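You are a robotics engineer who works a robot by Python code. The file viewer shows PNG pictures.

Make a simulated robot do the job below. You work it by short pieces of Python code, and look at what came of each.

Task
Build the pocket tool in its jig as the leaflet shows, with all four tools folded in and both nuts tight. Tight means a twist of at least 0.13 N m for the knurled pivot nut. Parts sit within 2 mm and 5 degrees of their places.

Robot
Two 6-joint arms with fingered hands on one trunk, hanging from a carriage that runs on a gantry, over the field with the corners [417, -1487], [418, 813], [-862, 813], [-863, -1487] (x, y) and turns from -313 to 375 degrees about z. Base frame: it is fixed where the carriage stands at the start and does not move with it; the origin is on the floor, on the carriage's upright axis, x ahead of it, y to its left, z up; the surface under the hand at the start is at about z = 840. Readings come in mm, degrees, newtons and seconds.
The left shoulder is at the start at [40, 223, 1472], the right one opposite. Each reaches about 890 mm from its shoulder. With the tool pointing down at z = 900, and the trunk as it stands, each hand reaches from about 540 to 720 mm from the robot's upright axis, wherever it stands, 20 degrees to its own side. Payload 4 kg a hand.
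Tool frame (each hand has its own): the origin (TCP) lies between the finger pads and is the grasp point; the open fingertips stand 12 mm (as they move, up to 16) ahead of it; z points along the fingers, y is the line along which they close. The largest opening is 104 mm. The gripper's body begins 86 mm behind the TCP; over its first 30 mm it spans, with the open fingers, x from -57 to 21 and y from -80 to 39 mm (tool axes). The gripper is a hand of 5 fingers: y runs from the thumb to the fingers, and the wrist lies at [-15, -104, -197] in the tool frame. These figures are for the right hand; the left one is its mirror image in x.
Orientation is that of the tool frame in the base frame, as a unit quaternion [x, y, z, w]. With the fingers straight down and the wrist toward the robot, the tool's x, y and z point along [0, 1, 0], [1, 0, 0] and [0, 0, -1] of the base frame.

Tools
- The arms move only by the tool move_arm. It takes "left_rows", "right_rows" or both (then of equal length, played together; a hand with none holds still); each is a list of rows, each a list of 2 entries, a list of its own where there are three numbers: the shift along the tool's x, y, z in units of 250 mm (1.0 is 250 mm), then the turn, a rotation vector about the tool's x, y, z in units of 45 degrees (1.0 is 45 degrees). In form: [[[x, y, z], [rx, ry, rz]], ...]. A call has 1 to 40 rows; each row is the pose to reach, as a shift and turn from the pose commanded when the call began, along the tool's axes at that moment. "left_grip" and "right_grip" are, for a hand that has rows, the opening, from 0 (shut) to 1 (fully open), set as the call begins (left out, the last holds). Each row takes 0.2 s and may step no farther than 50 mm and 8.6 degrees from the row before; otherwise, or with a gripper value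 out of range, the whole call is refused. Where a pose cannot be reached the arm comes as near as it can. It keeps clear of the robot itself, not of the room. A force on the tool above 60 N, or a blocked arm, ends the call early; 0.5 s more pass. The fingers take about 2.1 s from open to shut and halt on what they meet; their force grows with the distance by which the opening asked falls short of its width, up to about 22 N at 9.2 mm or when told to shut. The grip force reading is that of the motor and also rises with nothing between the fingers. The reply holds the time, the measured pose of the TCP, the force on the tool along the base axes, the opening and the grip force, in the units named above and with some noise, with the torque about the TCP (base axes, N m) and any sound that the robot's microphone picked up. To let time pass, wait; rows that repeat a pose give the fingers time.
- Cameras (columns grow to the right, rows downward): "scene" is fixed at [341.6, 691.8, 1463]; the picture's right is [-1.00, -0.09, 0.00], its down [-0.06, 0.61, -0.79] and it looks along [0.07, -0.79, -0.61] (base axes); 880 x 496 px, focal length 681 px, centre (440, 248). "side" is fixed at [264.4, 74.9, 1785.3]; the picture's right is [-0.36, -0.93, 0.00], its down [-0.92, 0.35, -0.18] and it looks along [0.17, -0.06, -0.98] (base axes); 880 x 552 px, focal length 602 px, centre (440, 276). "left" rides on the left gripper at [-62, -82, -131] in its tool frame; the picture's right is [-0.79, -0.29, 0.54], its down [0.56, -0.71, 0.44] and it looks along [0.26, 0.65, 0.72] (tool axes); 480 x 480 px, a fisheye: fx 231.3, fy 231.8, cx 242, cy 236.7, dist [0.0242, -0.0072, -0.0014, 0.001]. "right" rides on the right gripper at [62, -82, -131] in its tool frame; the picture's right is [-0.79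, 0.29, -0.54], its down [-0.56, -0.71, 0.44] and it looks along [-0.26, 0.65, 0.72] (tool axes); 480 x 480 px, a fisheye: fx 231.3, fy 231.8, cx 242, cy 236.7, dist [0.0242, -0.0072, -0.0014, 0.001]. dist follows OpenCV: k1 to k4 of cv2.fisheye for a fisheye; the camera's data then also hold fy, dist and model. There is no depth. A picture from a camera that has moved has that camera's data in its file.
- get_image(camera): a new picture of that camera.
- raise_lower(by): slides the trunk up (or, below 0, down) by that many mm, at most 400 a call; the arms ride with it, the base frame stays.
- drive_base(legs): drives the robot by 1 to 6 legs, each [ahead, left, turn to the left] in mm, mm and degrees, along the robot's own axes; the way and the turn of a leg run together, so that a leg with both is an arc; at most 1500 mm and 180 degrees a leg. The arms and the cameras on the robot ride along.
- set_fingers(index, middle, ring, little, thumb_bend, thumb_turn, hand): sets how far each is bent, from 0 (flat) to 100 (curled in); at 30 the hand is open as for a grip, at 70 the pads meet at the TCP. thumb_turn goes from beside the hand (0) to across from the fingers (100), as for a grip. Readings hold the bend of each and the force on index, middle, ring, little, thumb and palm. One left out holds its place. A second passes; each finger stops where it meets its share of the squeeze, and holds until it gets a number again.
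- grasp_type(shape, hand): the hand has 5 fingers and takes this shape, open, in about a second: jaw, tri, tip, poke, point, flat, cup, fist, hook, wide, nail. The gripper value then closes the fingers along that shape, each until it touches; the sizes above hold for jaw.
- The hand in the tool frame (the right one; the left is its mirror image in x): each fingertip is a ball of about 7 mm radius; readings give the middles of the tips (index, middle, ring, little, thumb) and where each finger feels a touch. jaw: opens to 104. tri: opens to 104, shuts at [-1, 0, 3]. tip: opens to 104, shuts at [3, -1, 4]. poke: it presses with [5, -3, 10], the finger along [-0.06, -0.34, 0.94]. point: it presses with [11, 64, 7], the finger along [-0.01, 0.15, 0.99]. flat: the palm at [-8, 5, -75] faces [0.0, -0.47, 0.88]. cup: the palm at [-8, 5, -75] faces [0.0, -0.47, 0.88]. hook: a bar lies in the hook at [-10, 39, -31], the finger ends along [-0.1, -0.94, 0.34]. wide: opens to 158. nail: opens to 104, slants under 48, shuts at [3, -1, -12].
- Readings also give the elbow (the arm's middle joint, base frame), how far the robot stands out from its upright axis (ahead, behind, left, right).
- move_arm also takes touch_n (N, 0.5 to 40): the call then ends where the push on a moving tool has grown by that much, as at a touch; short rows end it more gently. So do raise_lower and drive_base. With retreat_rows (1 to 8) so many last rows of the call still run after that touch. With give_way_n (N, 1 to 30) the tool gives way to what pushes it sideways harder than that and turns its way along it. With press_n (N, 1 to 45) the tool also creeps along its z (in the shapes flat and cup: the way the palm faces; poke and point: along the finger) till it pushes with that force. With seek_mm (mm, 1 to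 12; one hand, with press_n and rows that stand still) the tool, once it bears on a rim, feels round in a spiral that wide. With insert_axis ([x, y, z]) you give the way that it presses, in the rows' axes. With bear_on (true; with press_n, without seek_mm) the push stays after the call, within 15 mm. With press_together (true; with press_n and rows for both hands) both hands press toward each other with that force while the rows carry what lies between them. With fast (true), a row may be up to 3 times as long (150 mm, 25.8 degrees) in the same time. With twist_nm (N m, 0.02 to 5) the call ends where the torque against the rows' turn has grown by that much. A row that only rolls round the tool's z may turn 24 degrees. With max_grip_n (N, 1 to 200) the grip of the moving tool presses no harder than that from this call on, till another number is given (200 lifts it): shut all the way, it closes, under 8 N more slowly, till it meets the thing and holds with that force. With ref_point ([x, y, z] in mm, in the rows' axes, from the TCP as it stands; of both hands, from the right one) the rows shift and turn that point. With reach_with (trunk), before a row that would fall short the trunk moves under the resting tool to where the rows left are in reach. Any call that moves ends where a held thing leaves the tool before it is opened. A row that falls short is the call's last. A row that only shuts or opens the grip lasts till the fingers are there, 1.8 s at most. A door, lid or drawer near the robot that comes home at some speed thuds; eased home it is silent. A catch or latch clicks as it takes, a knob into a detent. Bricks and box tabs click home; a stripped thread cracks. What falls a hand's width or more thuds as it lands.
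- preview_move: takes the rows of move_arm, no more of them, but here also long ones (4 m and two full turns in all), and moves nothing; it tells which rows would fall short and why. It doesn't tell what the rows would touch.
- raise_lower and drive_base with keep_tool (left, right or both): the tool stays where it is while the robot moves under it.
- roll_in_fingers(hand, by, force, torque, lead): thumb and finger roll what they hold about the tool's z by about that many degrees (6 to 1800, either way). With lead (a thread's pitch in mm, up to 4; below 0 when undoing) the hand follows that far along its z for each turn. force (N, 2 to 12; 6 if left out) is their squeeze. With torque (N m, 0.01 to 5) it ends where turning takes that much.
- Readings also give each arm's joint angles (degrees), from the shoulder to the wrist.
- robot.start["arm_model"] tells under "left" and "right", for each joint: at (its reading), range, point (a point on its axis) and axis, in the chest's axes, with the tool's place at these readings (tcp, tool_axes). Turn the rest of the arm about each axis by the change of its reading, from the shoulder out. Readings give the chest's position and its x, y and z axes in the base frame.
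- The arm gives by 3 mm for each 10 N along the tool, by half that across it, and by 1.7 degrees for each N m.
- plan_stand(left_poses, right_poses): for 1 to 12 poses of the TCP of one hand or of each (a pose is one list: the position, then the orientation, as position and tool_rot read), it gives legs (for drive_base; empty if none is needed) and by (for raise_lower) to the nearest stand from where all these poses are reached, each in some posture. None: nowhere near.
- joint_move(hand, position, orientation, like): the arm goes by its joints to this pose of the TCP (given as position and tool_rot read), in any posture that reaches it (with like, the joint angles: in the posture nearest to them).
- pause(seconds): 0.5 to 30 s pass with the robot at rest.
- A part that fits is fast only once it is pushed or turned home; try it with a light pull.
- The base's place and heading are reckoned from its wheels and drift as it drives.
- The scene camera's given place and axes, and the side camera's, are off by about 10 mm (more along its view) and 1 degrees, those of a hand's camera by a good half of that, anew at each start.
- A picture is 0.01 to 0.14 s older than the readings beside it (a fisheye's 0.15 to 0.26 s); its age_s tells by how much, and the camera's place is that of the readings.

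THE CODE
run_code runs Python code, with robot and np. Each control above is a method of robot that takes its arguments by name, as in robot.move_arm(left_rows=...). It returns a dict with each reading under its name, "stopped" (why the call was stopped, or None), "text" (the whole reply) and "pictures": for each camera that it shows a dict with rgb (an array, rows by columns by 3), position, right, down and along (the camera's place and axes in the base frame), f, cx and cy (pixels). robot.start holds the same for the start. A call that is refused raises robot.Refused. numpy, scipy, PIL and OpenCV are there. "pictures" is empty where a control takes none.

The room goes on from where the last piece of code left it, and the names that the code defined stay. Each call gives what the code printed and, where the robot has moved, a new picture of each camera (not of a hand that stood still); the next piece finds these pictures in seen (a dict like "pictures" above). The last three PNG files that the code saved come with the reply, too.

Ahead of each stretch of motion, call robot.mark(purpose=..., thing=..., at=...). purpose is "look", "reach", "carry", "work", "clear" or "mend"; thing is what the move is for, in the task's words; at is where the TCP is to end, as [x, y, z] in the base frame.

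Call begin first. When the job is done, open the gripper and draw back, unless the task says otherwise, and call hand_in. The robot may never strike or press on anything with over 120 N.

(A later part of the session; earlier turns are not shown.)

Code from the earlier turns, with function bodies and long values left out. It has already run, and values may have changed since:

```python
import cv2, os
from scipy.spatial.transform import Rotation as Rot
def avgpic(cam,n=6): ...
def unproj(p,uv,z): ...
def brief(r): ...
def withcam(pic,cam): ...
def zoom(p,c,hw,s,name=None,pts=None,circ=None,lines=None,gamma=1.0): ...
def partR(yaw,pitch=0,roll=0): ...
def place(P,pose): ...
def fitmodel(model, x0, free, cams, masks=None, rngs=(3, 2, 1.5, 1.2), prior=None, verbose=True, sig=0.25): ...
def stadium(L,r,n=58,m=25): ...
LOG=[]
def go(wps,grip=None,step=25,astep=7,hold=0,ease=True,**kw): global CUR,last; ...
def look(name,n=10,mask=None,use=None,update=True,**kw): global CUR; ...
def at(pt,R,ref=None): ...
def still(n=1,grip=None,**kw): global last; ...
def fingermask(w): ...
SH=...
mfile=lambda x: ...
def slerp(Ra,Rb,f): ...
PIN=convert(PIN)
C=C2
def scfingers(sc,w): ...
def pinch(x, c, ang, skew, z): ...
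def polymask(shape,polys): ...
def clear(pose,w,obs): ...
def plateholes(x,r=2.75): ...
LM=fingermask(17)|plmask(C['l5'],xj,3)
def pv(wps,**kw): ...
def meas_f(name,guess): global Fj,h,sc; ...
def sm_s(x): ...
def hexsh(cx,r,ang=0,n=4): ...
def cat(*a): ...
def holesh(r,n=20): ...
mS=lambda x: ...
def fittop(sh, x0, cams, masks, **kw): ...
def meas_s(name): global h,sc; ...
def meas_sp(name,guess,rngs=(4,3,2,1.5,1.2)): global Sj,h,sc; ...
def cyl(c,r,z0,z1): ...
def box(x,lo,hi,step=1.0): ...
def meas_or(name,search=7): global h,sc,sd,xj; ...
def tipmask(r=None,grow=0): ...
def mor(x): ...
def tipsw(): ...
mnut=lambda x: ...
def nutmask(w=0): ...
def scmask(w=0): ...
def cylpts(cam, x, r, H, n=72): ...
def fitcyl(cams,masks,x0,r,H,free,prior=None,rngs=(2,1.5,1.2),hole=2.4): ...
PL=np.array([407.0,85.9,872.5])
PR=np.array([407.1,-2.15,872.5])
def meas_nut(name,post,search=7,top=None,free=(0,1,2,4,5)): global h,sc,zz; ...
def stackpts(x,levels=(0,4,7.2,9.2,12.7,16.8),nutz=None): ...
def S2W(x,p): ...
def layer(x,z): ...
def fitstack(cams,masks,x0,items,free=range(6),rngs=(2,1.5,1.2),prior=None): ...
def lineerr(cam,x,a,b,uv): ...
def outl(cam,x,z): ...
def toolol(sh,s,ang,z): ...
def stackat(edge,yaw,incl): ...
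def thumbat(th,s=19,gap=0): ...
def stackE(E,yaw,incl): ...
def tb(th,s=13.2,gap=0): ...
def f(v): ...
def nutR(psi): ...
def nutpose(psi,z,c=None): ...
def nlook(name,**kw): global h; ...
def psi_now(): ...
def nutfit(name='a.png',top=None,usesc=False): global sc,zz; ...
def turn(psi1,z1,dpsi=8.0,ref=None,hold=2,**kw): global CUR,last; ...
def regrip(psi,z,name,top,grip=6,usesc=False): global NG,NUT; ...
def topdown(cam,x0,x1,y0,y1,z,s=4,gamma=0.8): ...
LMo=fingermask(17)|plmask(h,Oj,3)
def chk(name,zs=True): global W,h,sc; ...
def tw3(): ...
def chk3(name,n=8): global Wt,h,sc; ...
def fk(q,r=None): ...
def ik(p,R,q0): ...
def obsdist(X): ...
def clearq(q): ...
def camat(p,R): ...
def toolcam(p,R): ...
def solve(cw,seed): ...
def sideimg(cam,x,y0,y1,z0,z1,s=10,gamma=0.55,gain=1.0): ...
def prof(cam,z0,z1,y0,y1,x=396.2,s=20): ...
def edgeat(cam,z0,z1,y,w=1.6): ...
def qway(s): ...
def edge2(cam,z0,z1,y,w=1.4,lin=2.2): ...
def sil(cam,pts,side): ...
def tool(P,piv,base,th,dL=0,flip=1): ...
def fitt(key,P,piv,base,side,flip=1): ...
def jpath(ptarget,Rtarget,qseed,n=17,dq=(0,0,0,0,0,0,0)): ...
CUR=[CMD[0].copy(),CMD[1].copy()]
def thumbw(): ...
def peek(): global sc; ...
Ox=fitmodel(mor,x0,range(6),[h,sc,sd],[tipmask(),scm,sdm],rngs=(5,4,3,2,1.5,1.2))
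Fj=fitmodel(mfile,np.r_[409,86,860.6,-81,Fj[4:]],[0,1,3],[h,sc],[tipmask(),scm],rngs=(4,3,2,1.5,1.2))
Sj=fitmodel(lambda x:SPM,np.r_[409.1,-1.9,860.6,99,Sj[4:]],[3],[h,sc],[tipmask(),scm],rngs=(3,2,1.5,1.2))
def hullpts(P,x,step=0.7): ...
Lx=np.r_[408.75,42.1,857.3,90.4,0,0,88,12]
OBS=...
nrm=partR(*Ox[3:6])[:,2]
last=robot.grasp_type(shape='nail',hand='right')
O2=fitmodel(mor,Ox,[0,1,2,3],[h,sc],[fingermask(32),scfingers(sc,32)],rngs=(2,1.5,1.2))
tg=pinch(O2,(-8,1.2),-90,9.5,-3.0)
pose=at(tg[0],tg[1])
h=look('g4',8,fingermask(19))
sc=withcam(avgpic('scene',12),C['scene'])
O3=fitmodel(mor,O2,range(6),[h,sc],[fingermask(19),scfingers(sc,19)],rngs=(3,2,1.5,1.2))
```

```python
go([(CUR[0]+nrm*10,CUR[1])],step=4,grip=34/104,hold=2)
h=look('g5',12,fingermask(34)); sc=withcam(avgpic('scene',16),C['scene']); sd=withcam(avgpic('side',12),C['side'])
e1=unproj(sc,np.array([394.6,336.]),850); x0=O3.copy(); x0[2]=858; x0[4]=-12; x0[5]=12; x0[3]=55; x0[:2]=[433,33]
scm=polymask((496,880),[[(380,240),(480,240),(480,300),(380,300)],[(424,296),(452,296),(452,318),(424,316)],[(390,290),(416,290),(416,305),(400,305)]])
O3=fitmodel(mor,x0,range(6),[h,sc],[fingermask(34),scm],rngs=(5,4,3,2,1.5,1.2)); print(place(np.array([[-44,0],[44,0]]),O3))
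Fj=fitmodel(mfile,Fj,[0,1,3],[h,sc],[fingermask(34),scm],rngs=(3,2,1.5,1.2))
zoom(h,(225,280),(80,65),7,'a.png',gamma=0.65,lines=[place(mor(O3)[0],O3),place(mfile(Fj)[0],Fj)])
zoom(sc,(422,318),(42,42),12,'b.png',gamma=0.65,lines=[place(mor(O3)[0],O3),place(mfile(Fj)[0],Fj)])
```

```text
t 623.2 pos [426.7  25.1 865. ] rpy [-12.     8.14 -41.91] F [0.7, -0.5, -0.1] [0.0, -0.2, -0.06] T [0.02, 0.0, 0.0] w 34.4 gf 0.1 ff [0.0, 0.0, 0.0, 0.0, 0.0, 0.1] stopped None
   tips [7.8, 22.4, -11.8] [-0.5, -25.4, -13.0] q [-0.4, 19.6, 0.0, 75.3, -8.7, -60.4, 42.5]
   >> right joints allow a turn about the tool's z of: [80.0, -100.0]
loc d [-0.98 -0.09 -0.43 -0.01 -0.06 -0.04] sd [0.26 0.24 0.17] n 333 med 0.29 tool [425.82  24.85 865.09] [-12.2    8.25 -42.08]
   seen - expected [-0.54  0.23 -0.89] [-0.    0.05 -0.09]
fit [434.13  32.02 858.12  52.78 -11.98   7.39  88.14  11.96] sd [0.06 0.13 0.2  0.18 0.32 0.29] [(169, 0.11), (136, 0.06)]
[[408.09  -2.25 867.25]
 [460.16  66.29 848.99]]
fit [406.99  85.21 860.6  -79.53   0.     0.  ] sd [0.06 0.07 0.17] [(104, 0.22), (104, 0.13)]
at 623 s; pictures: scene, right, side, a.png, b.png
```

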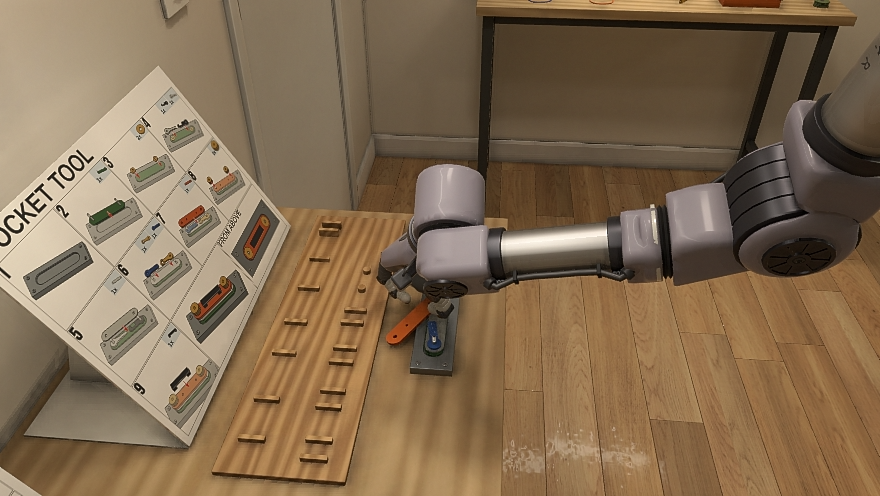

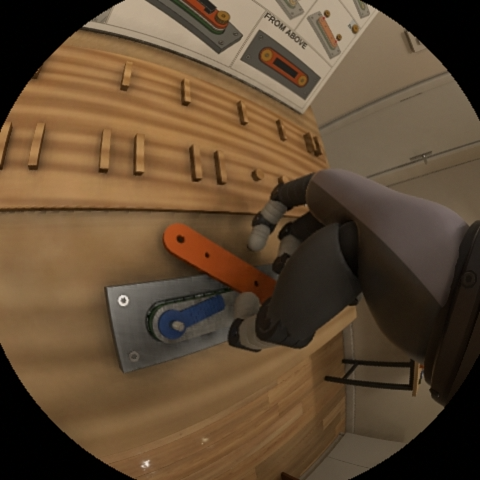

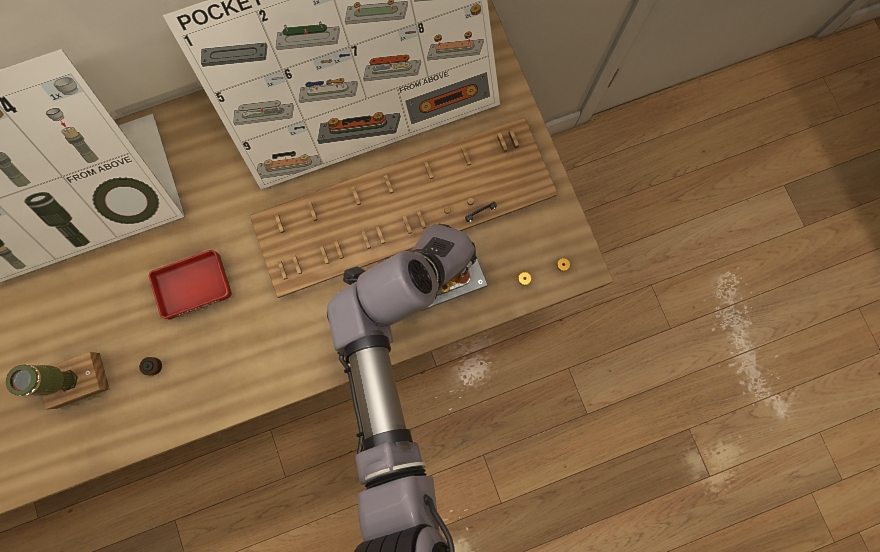

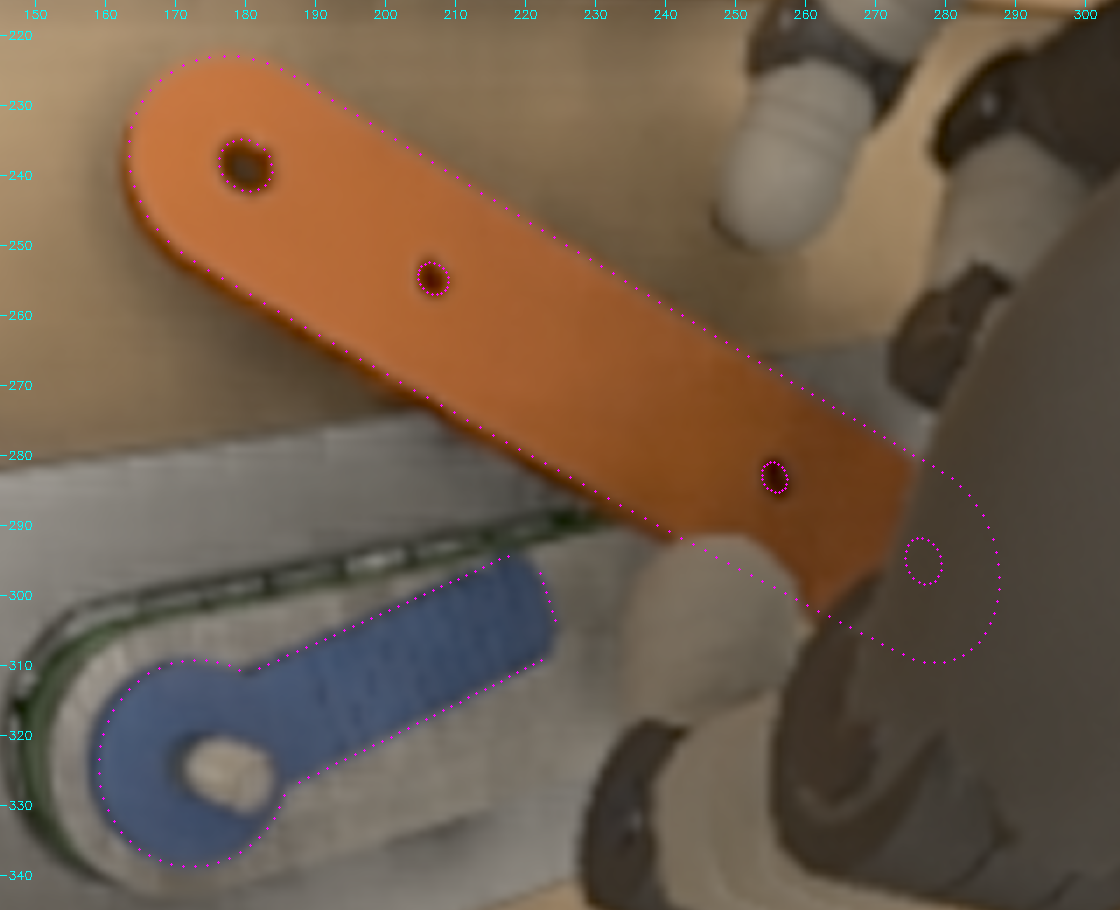

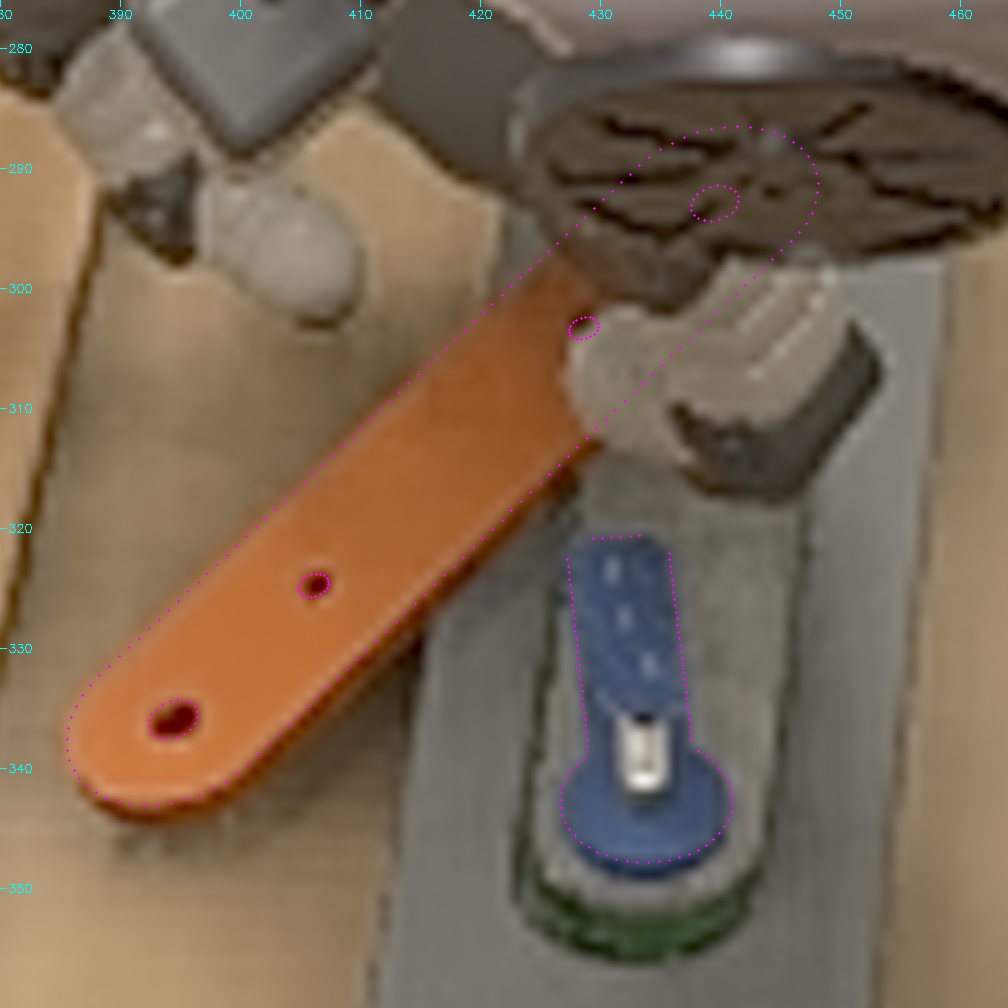

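```python
import inspect
print(OBS.keys())
from PIL import Image
p=avgpic('right',16); Image.fromarray(np.clip(p['rgb'],0,255).astype(np.uint8)).resize((960,960),Image.LANCZOS).save('r.png')
```

```text
dict_keys(['file', 'spanner', 'liner', 'postL', 'postR', 'jig'])
at 623 s; pictures: r.png
```

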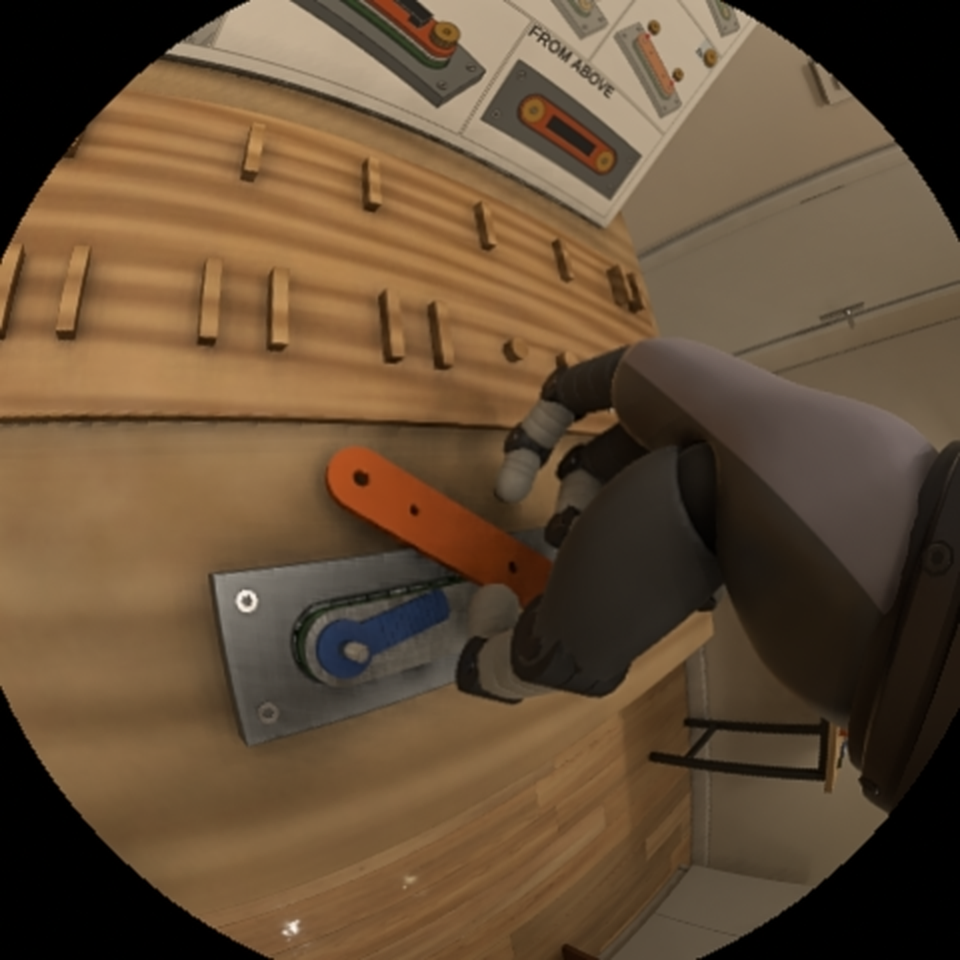

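```python
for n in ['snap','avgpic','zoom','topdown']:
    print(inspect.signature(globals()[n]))
h=look('o4',12,LM if 'LM' in globals() else None,update=False) if False else None
sc=withcam(avgpic('scene',16),C['scene']); sd=withcam(avgpic('side',16),C['side'])
hp=withcam(avgpic('right',16),C[LOG[-1][0]])
print(LOG[-1][0],CUR[0],O3)
zoom(hp,(225,280),(80,70),6,'a.png',gamma=0.7,lines=[place(plateholes(O3)[0],O3)])
zoom(sc,(425,322),(45,42),10,'b.png',gamma=0.7,lines=[place(plateholes(O3)[0],O3)])
zoom(sd,(425,285),(45,45),10,'c.png',gamma=0.9,lines=[place(plateholes(O3)[0],O3)])
for k,v in OBS.items(): print(k,v.shape,v.min(0),v.max(0))
```

```text
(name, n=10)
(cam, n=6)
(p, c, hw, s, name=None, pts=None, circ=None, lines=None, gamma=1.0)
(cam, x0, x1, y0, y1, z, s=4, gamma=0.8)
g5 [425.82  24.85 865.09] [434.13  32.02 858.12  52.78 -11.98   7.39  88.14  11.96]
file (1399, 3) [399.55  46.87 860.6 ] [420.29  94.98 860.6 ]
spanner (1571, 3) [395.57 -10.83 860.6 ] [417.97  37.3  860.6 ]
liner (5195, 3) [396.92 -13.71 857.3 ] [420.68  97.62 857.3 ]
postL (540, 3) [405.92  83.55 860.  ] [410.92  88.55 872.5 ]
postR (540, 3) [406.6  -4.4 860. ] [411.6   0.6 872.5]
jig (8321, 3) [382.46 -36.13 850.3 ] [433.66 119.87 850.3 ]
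at 623 s; pictures: a.png, b.png, c.png
```

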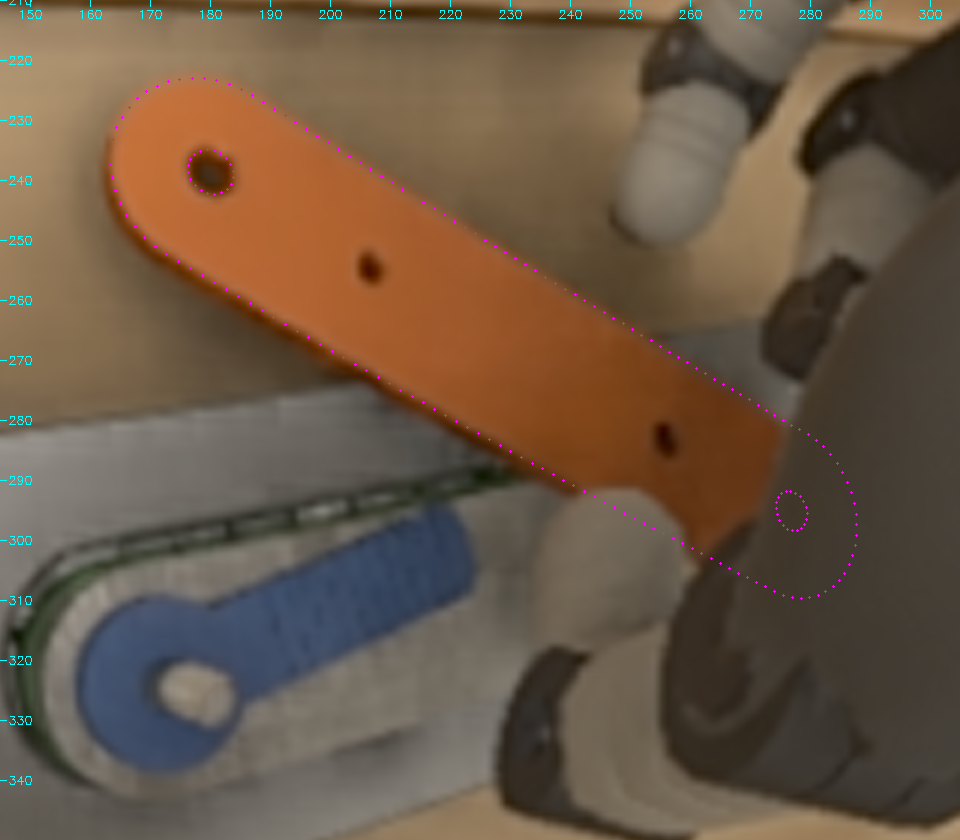

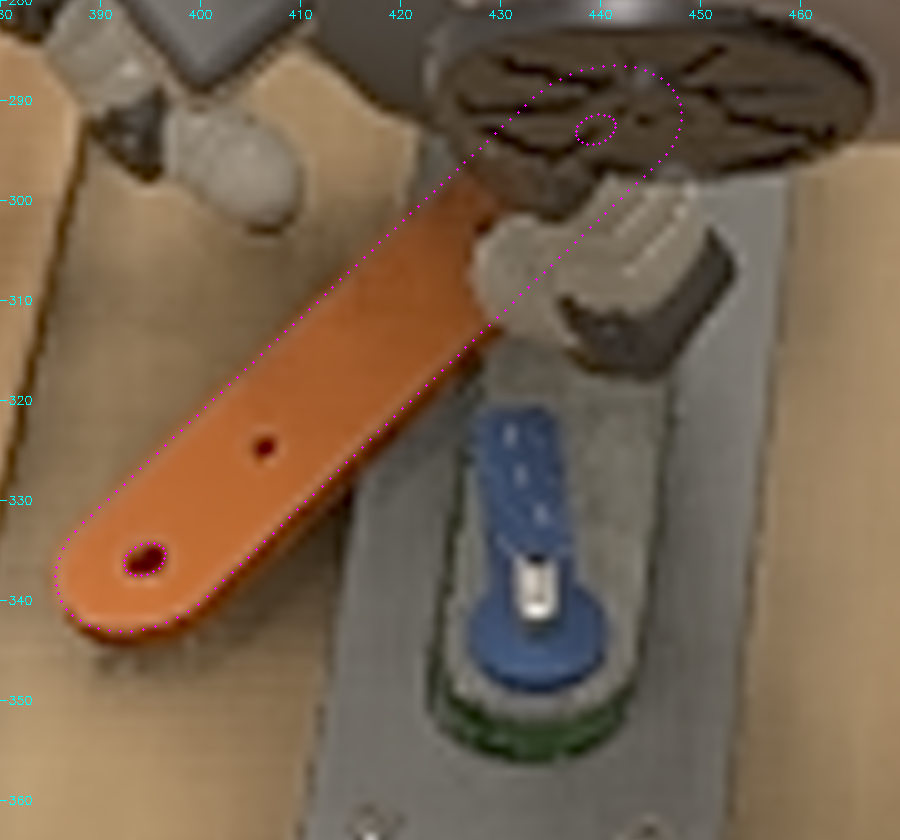

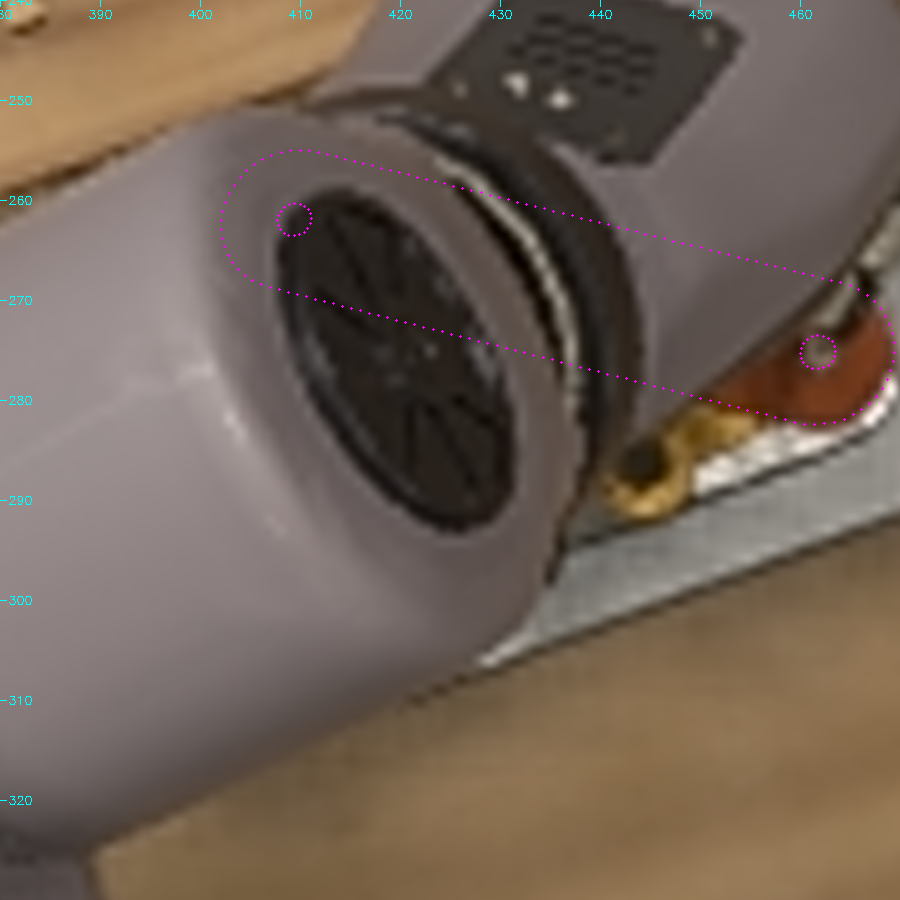

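```python
print(Fj,Sj,PL,PR)
OB2={k:v.copy() for k,v in OBS.items()}
print(OB2['postL'].mean(0),OB2['postR'].mean(0),OB2['liner'].mean(0))
for k in ['liner','postL','postR']: OB2[k]+=[-1.2,-0.6,0]
for c in (-30,-25,-20,-15,-10):
    for dep,rl in ((3.2,0),(3.5,3),(4,5)):
        x=O3.copy(); pt,Rt=pinch(x,(c,0),-90,9.5,-dep)
        ax=partR(*O3[3:6])[:,0]; Rt=Rot.from_rotvec(ax*np.radians(rl)).as_matrix()@Rt
        pose=at(pt,Rt)
        print(c,dep,rl,clear(pose,31,OB2),'|',clear(pose,20,OB2))
```

```text
[406.99  85.21 860.6  -79.53   0.     0.  ] [409.1   -1.9  860.6  100.39   0.     0.  ] [407.   85.9 872.5] [407.1   -2.15 872.5 ]
[408.42  86.05 866.87] [409.1   -1.9  866.87] [408.8  42.1 857.3]
-30 3.2 0 {('thumb', 'spanner'): 3.6, ('tnail', 'spanner'): 2.0} | {('thumb', 'spanner'): 3.1, ('tnail', 'spanner'): 1.5}
-30 3.5 3 {('tnail', 'spanner'): 2.7} | {('thumb', 'spanner'): 3.7, ('tnail', 'spanner'): 1.9}
-30 4 5 {('tnail', 'spanner'): 2.8} | {('thumb', 'spanner'): 3.8, ('tnail', 'spanner'): 1.9}
-25 3.2 0 {('thumb', 'spanner'): 2.6, ('tnail', 'spanner'): 1.0} | {('thumb', 'spanner'): 2.1, ('tnail', 'spanner'): 0.5, ('tnail', 'liner'): 3.8}
-25 3.5 3 {('thumb', 'spanner'): 3.4, ('tnail', 'spanner'): 1.6} | {('thumb', 'spanner'): 2.7, ('tnail', 'spanner'): 0.9}
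-25 4 5 {('thumb', 'spanner'): 3.7, ('tnail', 'spanner'): 1.8} | {('thumb', 'spanner'): 2.8, ('tnail', 'spanner'): 0.8}
-20 3.2 0 {('thumb', 'spanner'): 1.6, ('tnail', 'spanner'): -0.1, ('tnail', 'liner'): 3.2} | {('thumb', 'spanner'): 1.1, ('tnail', 'spanner'): -0.2, ('tnail', 'liner'): 2.7}
-20 3.5 3 {('thumb', 'spanner'): 2.4, ('tnail', 'spanner'): 0.6, ('tnail', 'liner'): 3.9} | {('thumb', 'spanner'): 1.6, ('tnail', 'spanner'): 0.4, ('tnail', 'liner'): 3.1}
-20 4 5 {('thumb', 'spanner'): 2.7, ('tnail', 'spanner'): 0.7} | {('thumb', 'spanner'): 1.7, ('tnail', 'spanner'): 0.5, ('tnail', 'liner'): 3.1}
-15 3.2 0 {('thumb', 'spanner'): 0.6, ('thumb', 'liner'): 3.8, ('tnail', 'spanner'): -0.1, ('tnail', 'liner'): 2.2} | {('thumb', 'spanner'): 0.2, ('thumb', 'liner'): 3.3, ('tnail', 'spanner'): -0.2, ('tnail', 'liner'): 1.7}
-15 3.5 3 {('thumb', 'spanner'): 1.4, ('tnail', 'spanner'): 0.5, ('tnail', 'liner'): 2.8} | {('thumb', 'spanner'): 0.9, ('thumb', 'liner'): 3.9, ('tnail', 'spanner'): 0.3, ('tnail', 'liner'): 2.1}
-15 4 5 {('thumb', 'spanner'): 1.7, ('tnail', 'spanner'): 0.7, ('tnail', 'liner'): 3.0} | {('thumb', 'spanner'): 1.0, ('thumb', 'liner'): 4.0, ('tnail', 'spanner'): 0.4, ('tnail', 'liner'): 2.0}
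-10 3.2 0 {('thumb', 'file'): 2.0, ('thumb', 'spanner'): 1.4, ('thumb', 'liner'): 2.8, ('tnail', 'spanner'): -0.2, ('tnail', 'liner'): 1.1} | {('thumb', 'spanner'): 0.8, ('thumb', 'liner'): 2.3, ('thumb', 'file'): 2.3, ('thumbprox', 'liner'): 4.0, ('tnail', 'liner'): 0.7, ('tnail', 'spanner'): -0.3}
-10 3.5 3 {('thumb', 'file'): 2.8, ('thumb', 'spanner'): 2.2, ('thumb', 'liner'): 3.6, ('tnail', 'spanner'): 0.5, ('tnail', 'liner'): 1.8} | {('thumb', 'spanner'): 1.6, ('thumb', 'liner'): 2.9, ('thumb', 'file'): 3.0, ('tnail', 'liner'): 1.0, ('tnail', 'spanner'): 0.3}
-10 4 5 {('thumb', 'file'): 3.0, ('thumb', 'spanner'): 2.4, ('thumb', 'liner'): 3.9, ('tnail', 'spanner'): 0.7, ('tnail', 'liner'): 2.0} | {('thumb', 'spanner'): 1.8, ('thumb', 'liner'): 2.9, ('thumb', 'file'): 3.3, ('tnail', 'liner'): 1.0, ('tnail', 'spanner'): 0.4}
at 623 s; pictures: none, as the robot has not moved
```

```python
pt,Rt=pinch(O3,(-24,2.1),-90,9.5,-3.3)
ax=partR(*O3[3:6])[:,0]; nrm=partR(*O3[3:6])[:,2]; Rt=Rot.from_rotvec(ax*np.radians(2)).as_matrix()@Rt
pose=at(pt,Rt); print(pose[0],pt,clear(pose,31,OB2))
robot.mark(purpose='mend',thing='orange scale',at=pose[0].tolist())
go([(pose[0]+nrm*7,Rt),pose],grip=31/104,step=5,hold=2,touch_n=2.5)
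h=look('o5',12,None if 'LMo' not in globals() else LMo)
sc=withcam(avgpic('scene',16),C['scene'])
print('PIN local',partR(*O3[3:6]).T@(CUR[0]+CUR[1]@PIN-O3[:3]))
zoom(h,(225,270),(70,60),7,'a.png',gamma=0.7,lines=[place(plateholes(O3)[0],O3)])
zoom(sc,(420,312),(42,38),11,'b.png',gamma=0.7,lines=[place(plateholes(O3)[0],O3)])
```

```text
[414.17   8.88 857.36] [417.55  14.35 860.16] {('thumb', 'spanner'): 3.3, ('tnail', 'spanner'): 1.6}
t 625.2 pos [415.2   8.5 857.8] rpy [-13.29   7.17 -48.37] F [1.0, -0.1, -1.1] [0.2, -0.36, 0.02] T [-0.01, -0.01, -0.02] w 30.5 gf 0.1 ff [0.0, 0.1, 0.0, 0.0, 0.1, 0.0] stopped None
   tips [8.1, 22.4, -12.0] [-0.3, -22.6, -12.2] q [0.0, 20.0, 0.0, 72.1, -11.6, -60.9, 49.4]
   >> right joints allow a turn about the tool's z of: [80.0, -100.0]
loc d [-1.68  0.05 -0.01  0.03 -0.09 -0.13] sd [0.25 0.21 0.14] n 317 med 0.23 tool [414.47   8.1  858.33] [-13.36   7.14 -48.6 ]
   seen - expected [ 0.3  -0.79  0.96] [ 0.12 -0.03 -0.06]
PIN local [-24.64   1.5   -2.36]
at 625 s; pictures: scene, right, side, a.png, b.png
```

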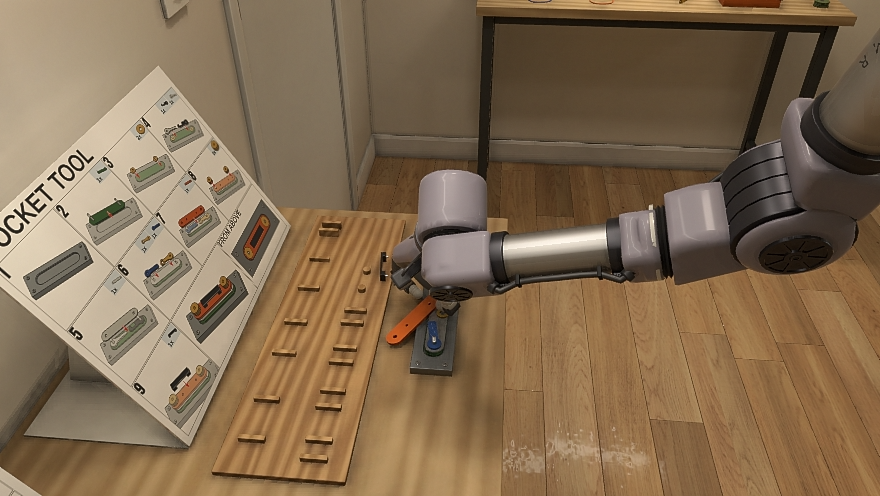

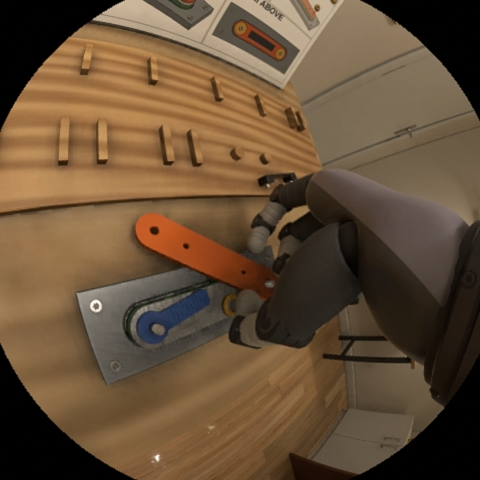

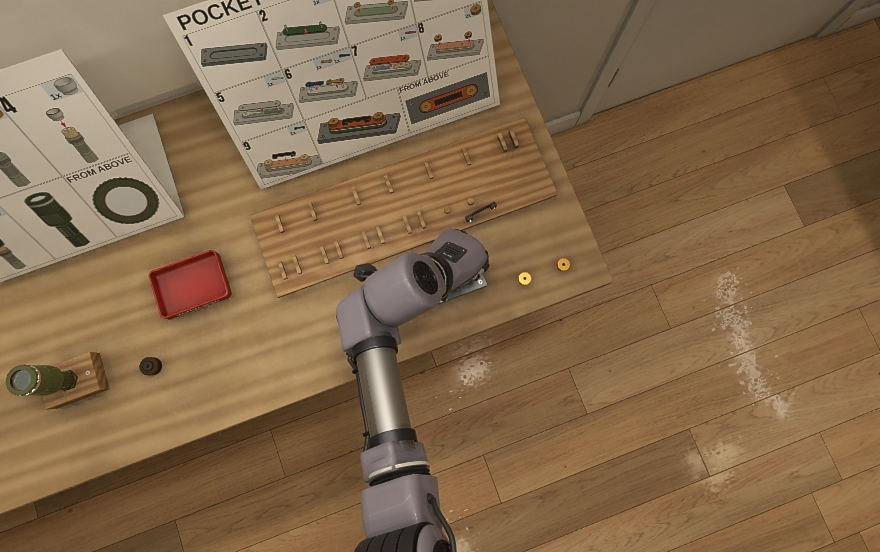

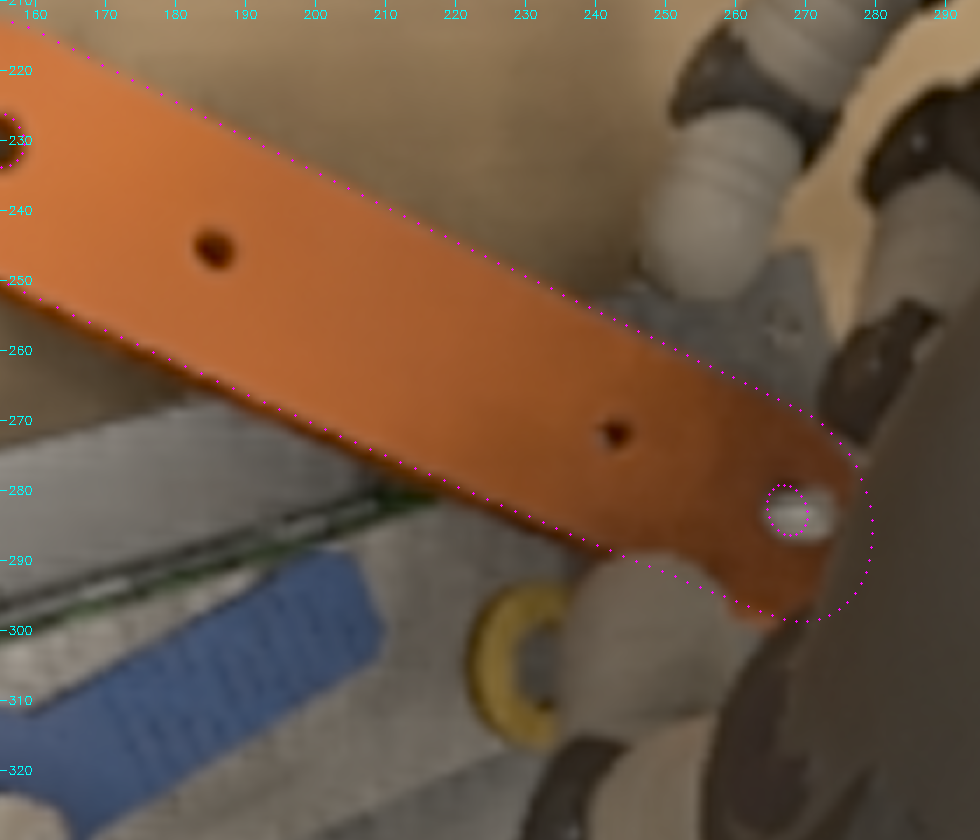

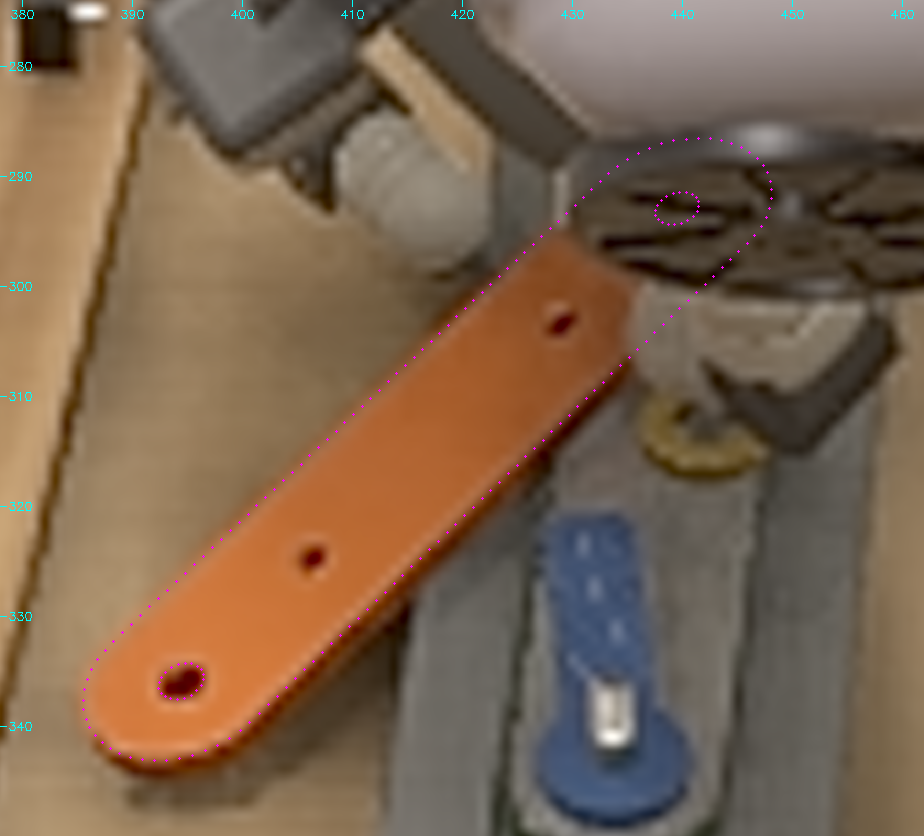

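```python
hm=polymask((480,480),[[(232,286),(262,286),(270,260),(272,250),(300,250),(300,340),(232,340)]])
smk=polymask((496,880),[[(426,280),(470,280),(470,312),(436,312),(433,300)]])
sd=withcam(avgpic('side',16),C['side'])
O4=fitmodel(mor,O3,range(6),[h,sc],[hm,smk],rngs=(2.5,2,1.5,1.2))
print(place(np.array([[-44,0],[44,0],[56,0]]),O4))
print('PIN local',partR(*O4[3:6]).T@(CUR[0]+CUR[1]@PIN-O4[:3]))
zoom(h,(215,260),(80,55),6,'a.png',gamma=0.7,lines=[place(mor(O4)[0],O4)],pts=[PR])
zoom(sc,(420,318),(42,38),11,'b.png',gamma=0.7,lines=[place(mor(O4)[0],O4)])
```

```text
fit [434.05  32.05 858.17  52.81 -11.91   7.43  88.14  11.96] sd [0.05 0.1  0.16 0.15 0.28 0.26] [(179, 0.14), (180, 0.07)]
[[408.03  -2.25 867.25]
 [460.08  66.34 849.09]
 [467.18  75.7  846.61]]
PIN local [-24.61   1.43  -2.37]
at 625 s; pictures: a.png, b.png
```

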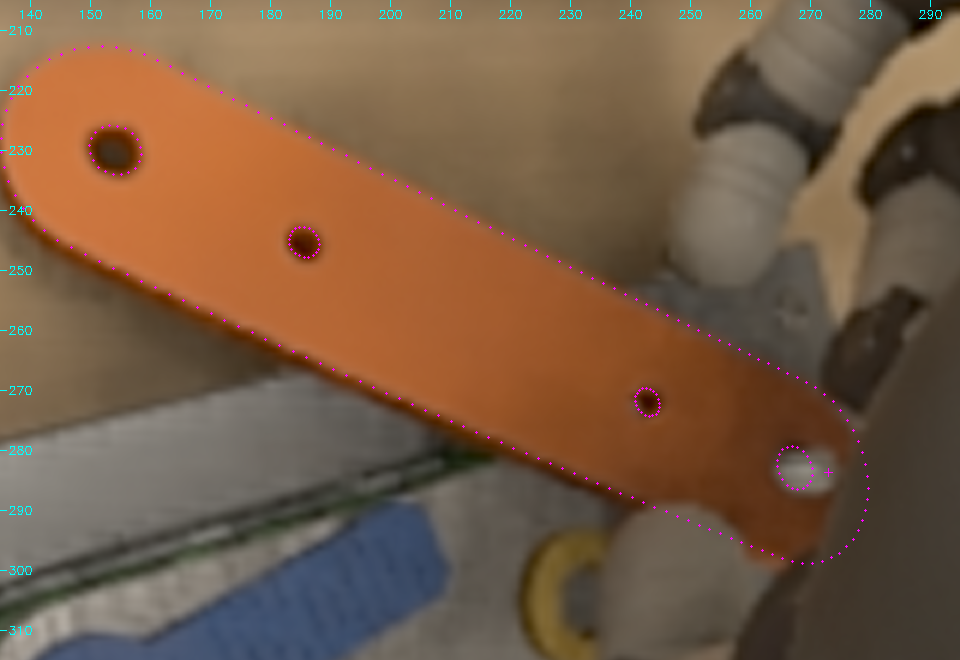

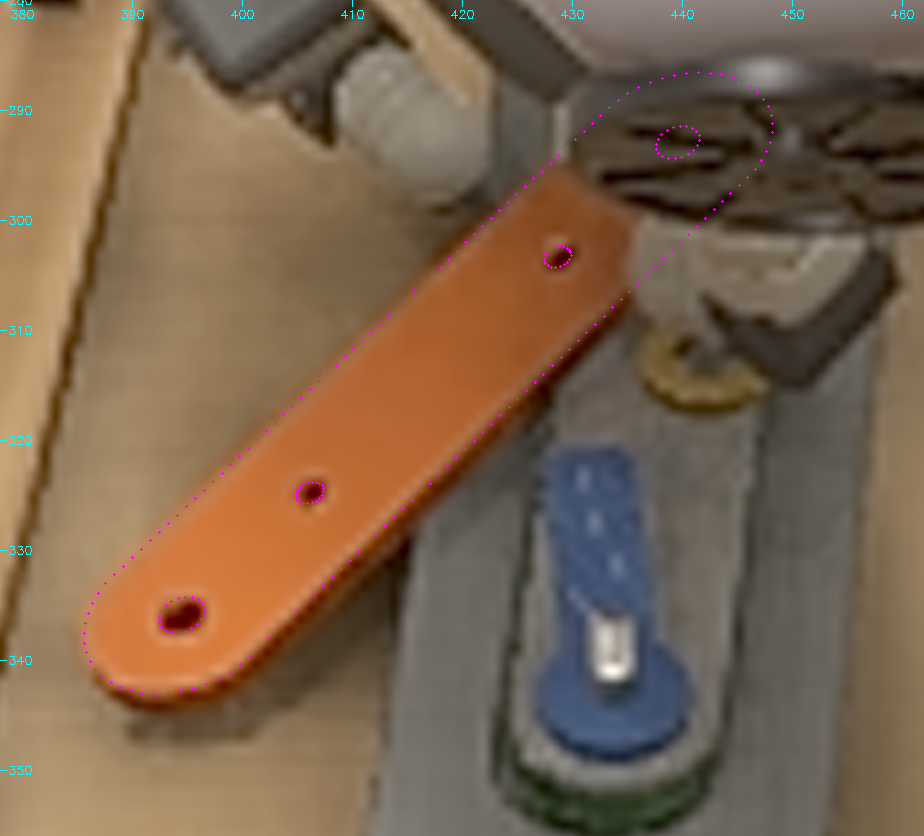

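```python
Rp=partR(*O4[3:6])
go([(CUR[0]+Rp@[0.3,0.5,-1.25],CUR[1])],hold=2)
still(4,grip=13/104,max_grip_n=6)
h=look('o6',12,LMo)
sc=withcam(avgpic('scene',16),C['scene'])
O5=fitmodel(mor,O4,range(6),[h,sc],[hm|fingermask(20),smk],rngs=(4,2.5,2,1.5,1.2))
print(place(np.array([[-44,0],[44,0],[56,0]]),O5))
print('PIN local',partR(*O5[3:6]).T@(CUR[0]+CUR[1]@PIN-O5[:3]))
zoom(h,(215,260),(80,55),6,'a.png',gamma=0.7,lines=[place(mor(O5)[0],O5)],pts=[PR])
zoom(sc,(420,318),(42,38),11,'b.png',gamma=0.7,lines=[place(mor(O5)[0],O5)])
```

```text
t 625.9 pos [414.8   9.7 855.8] rpy [-13.4    7.21 -48.38] F [-0.4, -0.6, -1.2] [-0.38, 0.02, 0.03] T [-0.01, 0.02, -0.01] w 30.5 gf 0.0 ff [0.1, 0.0, 0.0, 0.0, 0.1, 0.1] stopped None
   tips [8.1, 22.4, -12.0] [-0.3, -22.6, -12.2] q [0.0, 19.8, 0.0, 72.0, -11.8, -60.8, 49.5]
   >> right joints allow a turn about the tool's z of: [80.0, -100.0]
t 627.6 pos [414.8   9.7 855.9] rpy [-13.4    7.21 -48.38] F [0.7, 0.1, 0.1] [0.61, -0.07, 0.45] T [-0.01, -0.02, 0.0] w 11.1 gf 3.0 ff [0.1, 0.0, 0.0, 0.1, 0.0, 0.0] stopped None
   tips [7.4, 7.0, -13.8] [2.2, -13.1, -15.0] q [0.0, 19.9, 0.0, 72.0, -11.8, -60.8, 49.5]
   >> right joints allow a turn about the tool's z of: [80.0, -100.0]
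   touch None
loc d [-0.95  1.18 -0.39 -0.01 -0.13 -0.1 ] sd [0.24 0.2  0.13] n 303 med 0.21 tool [414.61   9.1  858.21] [-13.43   6.94 -48.65]
   seen - expected [0.63 0.57 1.1 ] [-0.19 -0.09 -0.04]
fit [434.96  30.72 857.04  53.88 -13.53  30.28  88.14  11.96] sd [0.08 0.21 0.24 0.28 0.49 0.44] [(68, 0.45), (137, 0.5)]
[[409.75  -3.84 867.33]
 [460.18  65.27 846.74]
 [467.06  74.7  843.93]]
PIN local [-23.34   2.85  -3.43]
at 629 s; pictures: scene, right, side, a.png, b.png
```

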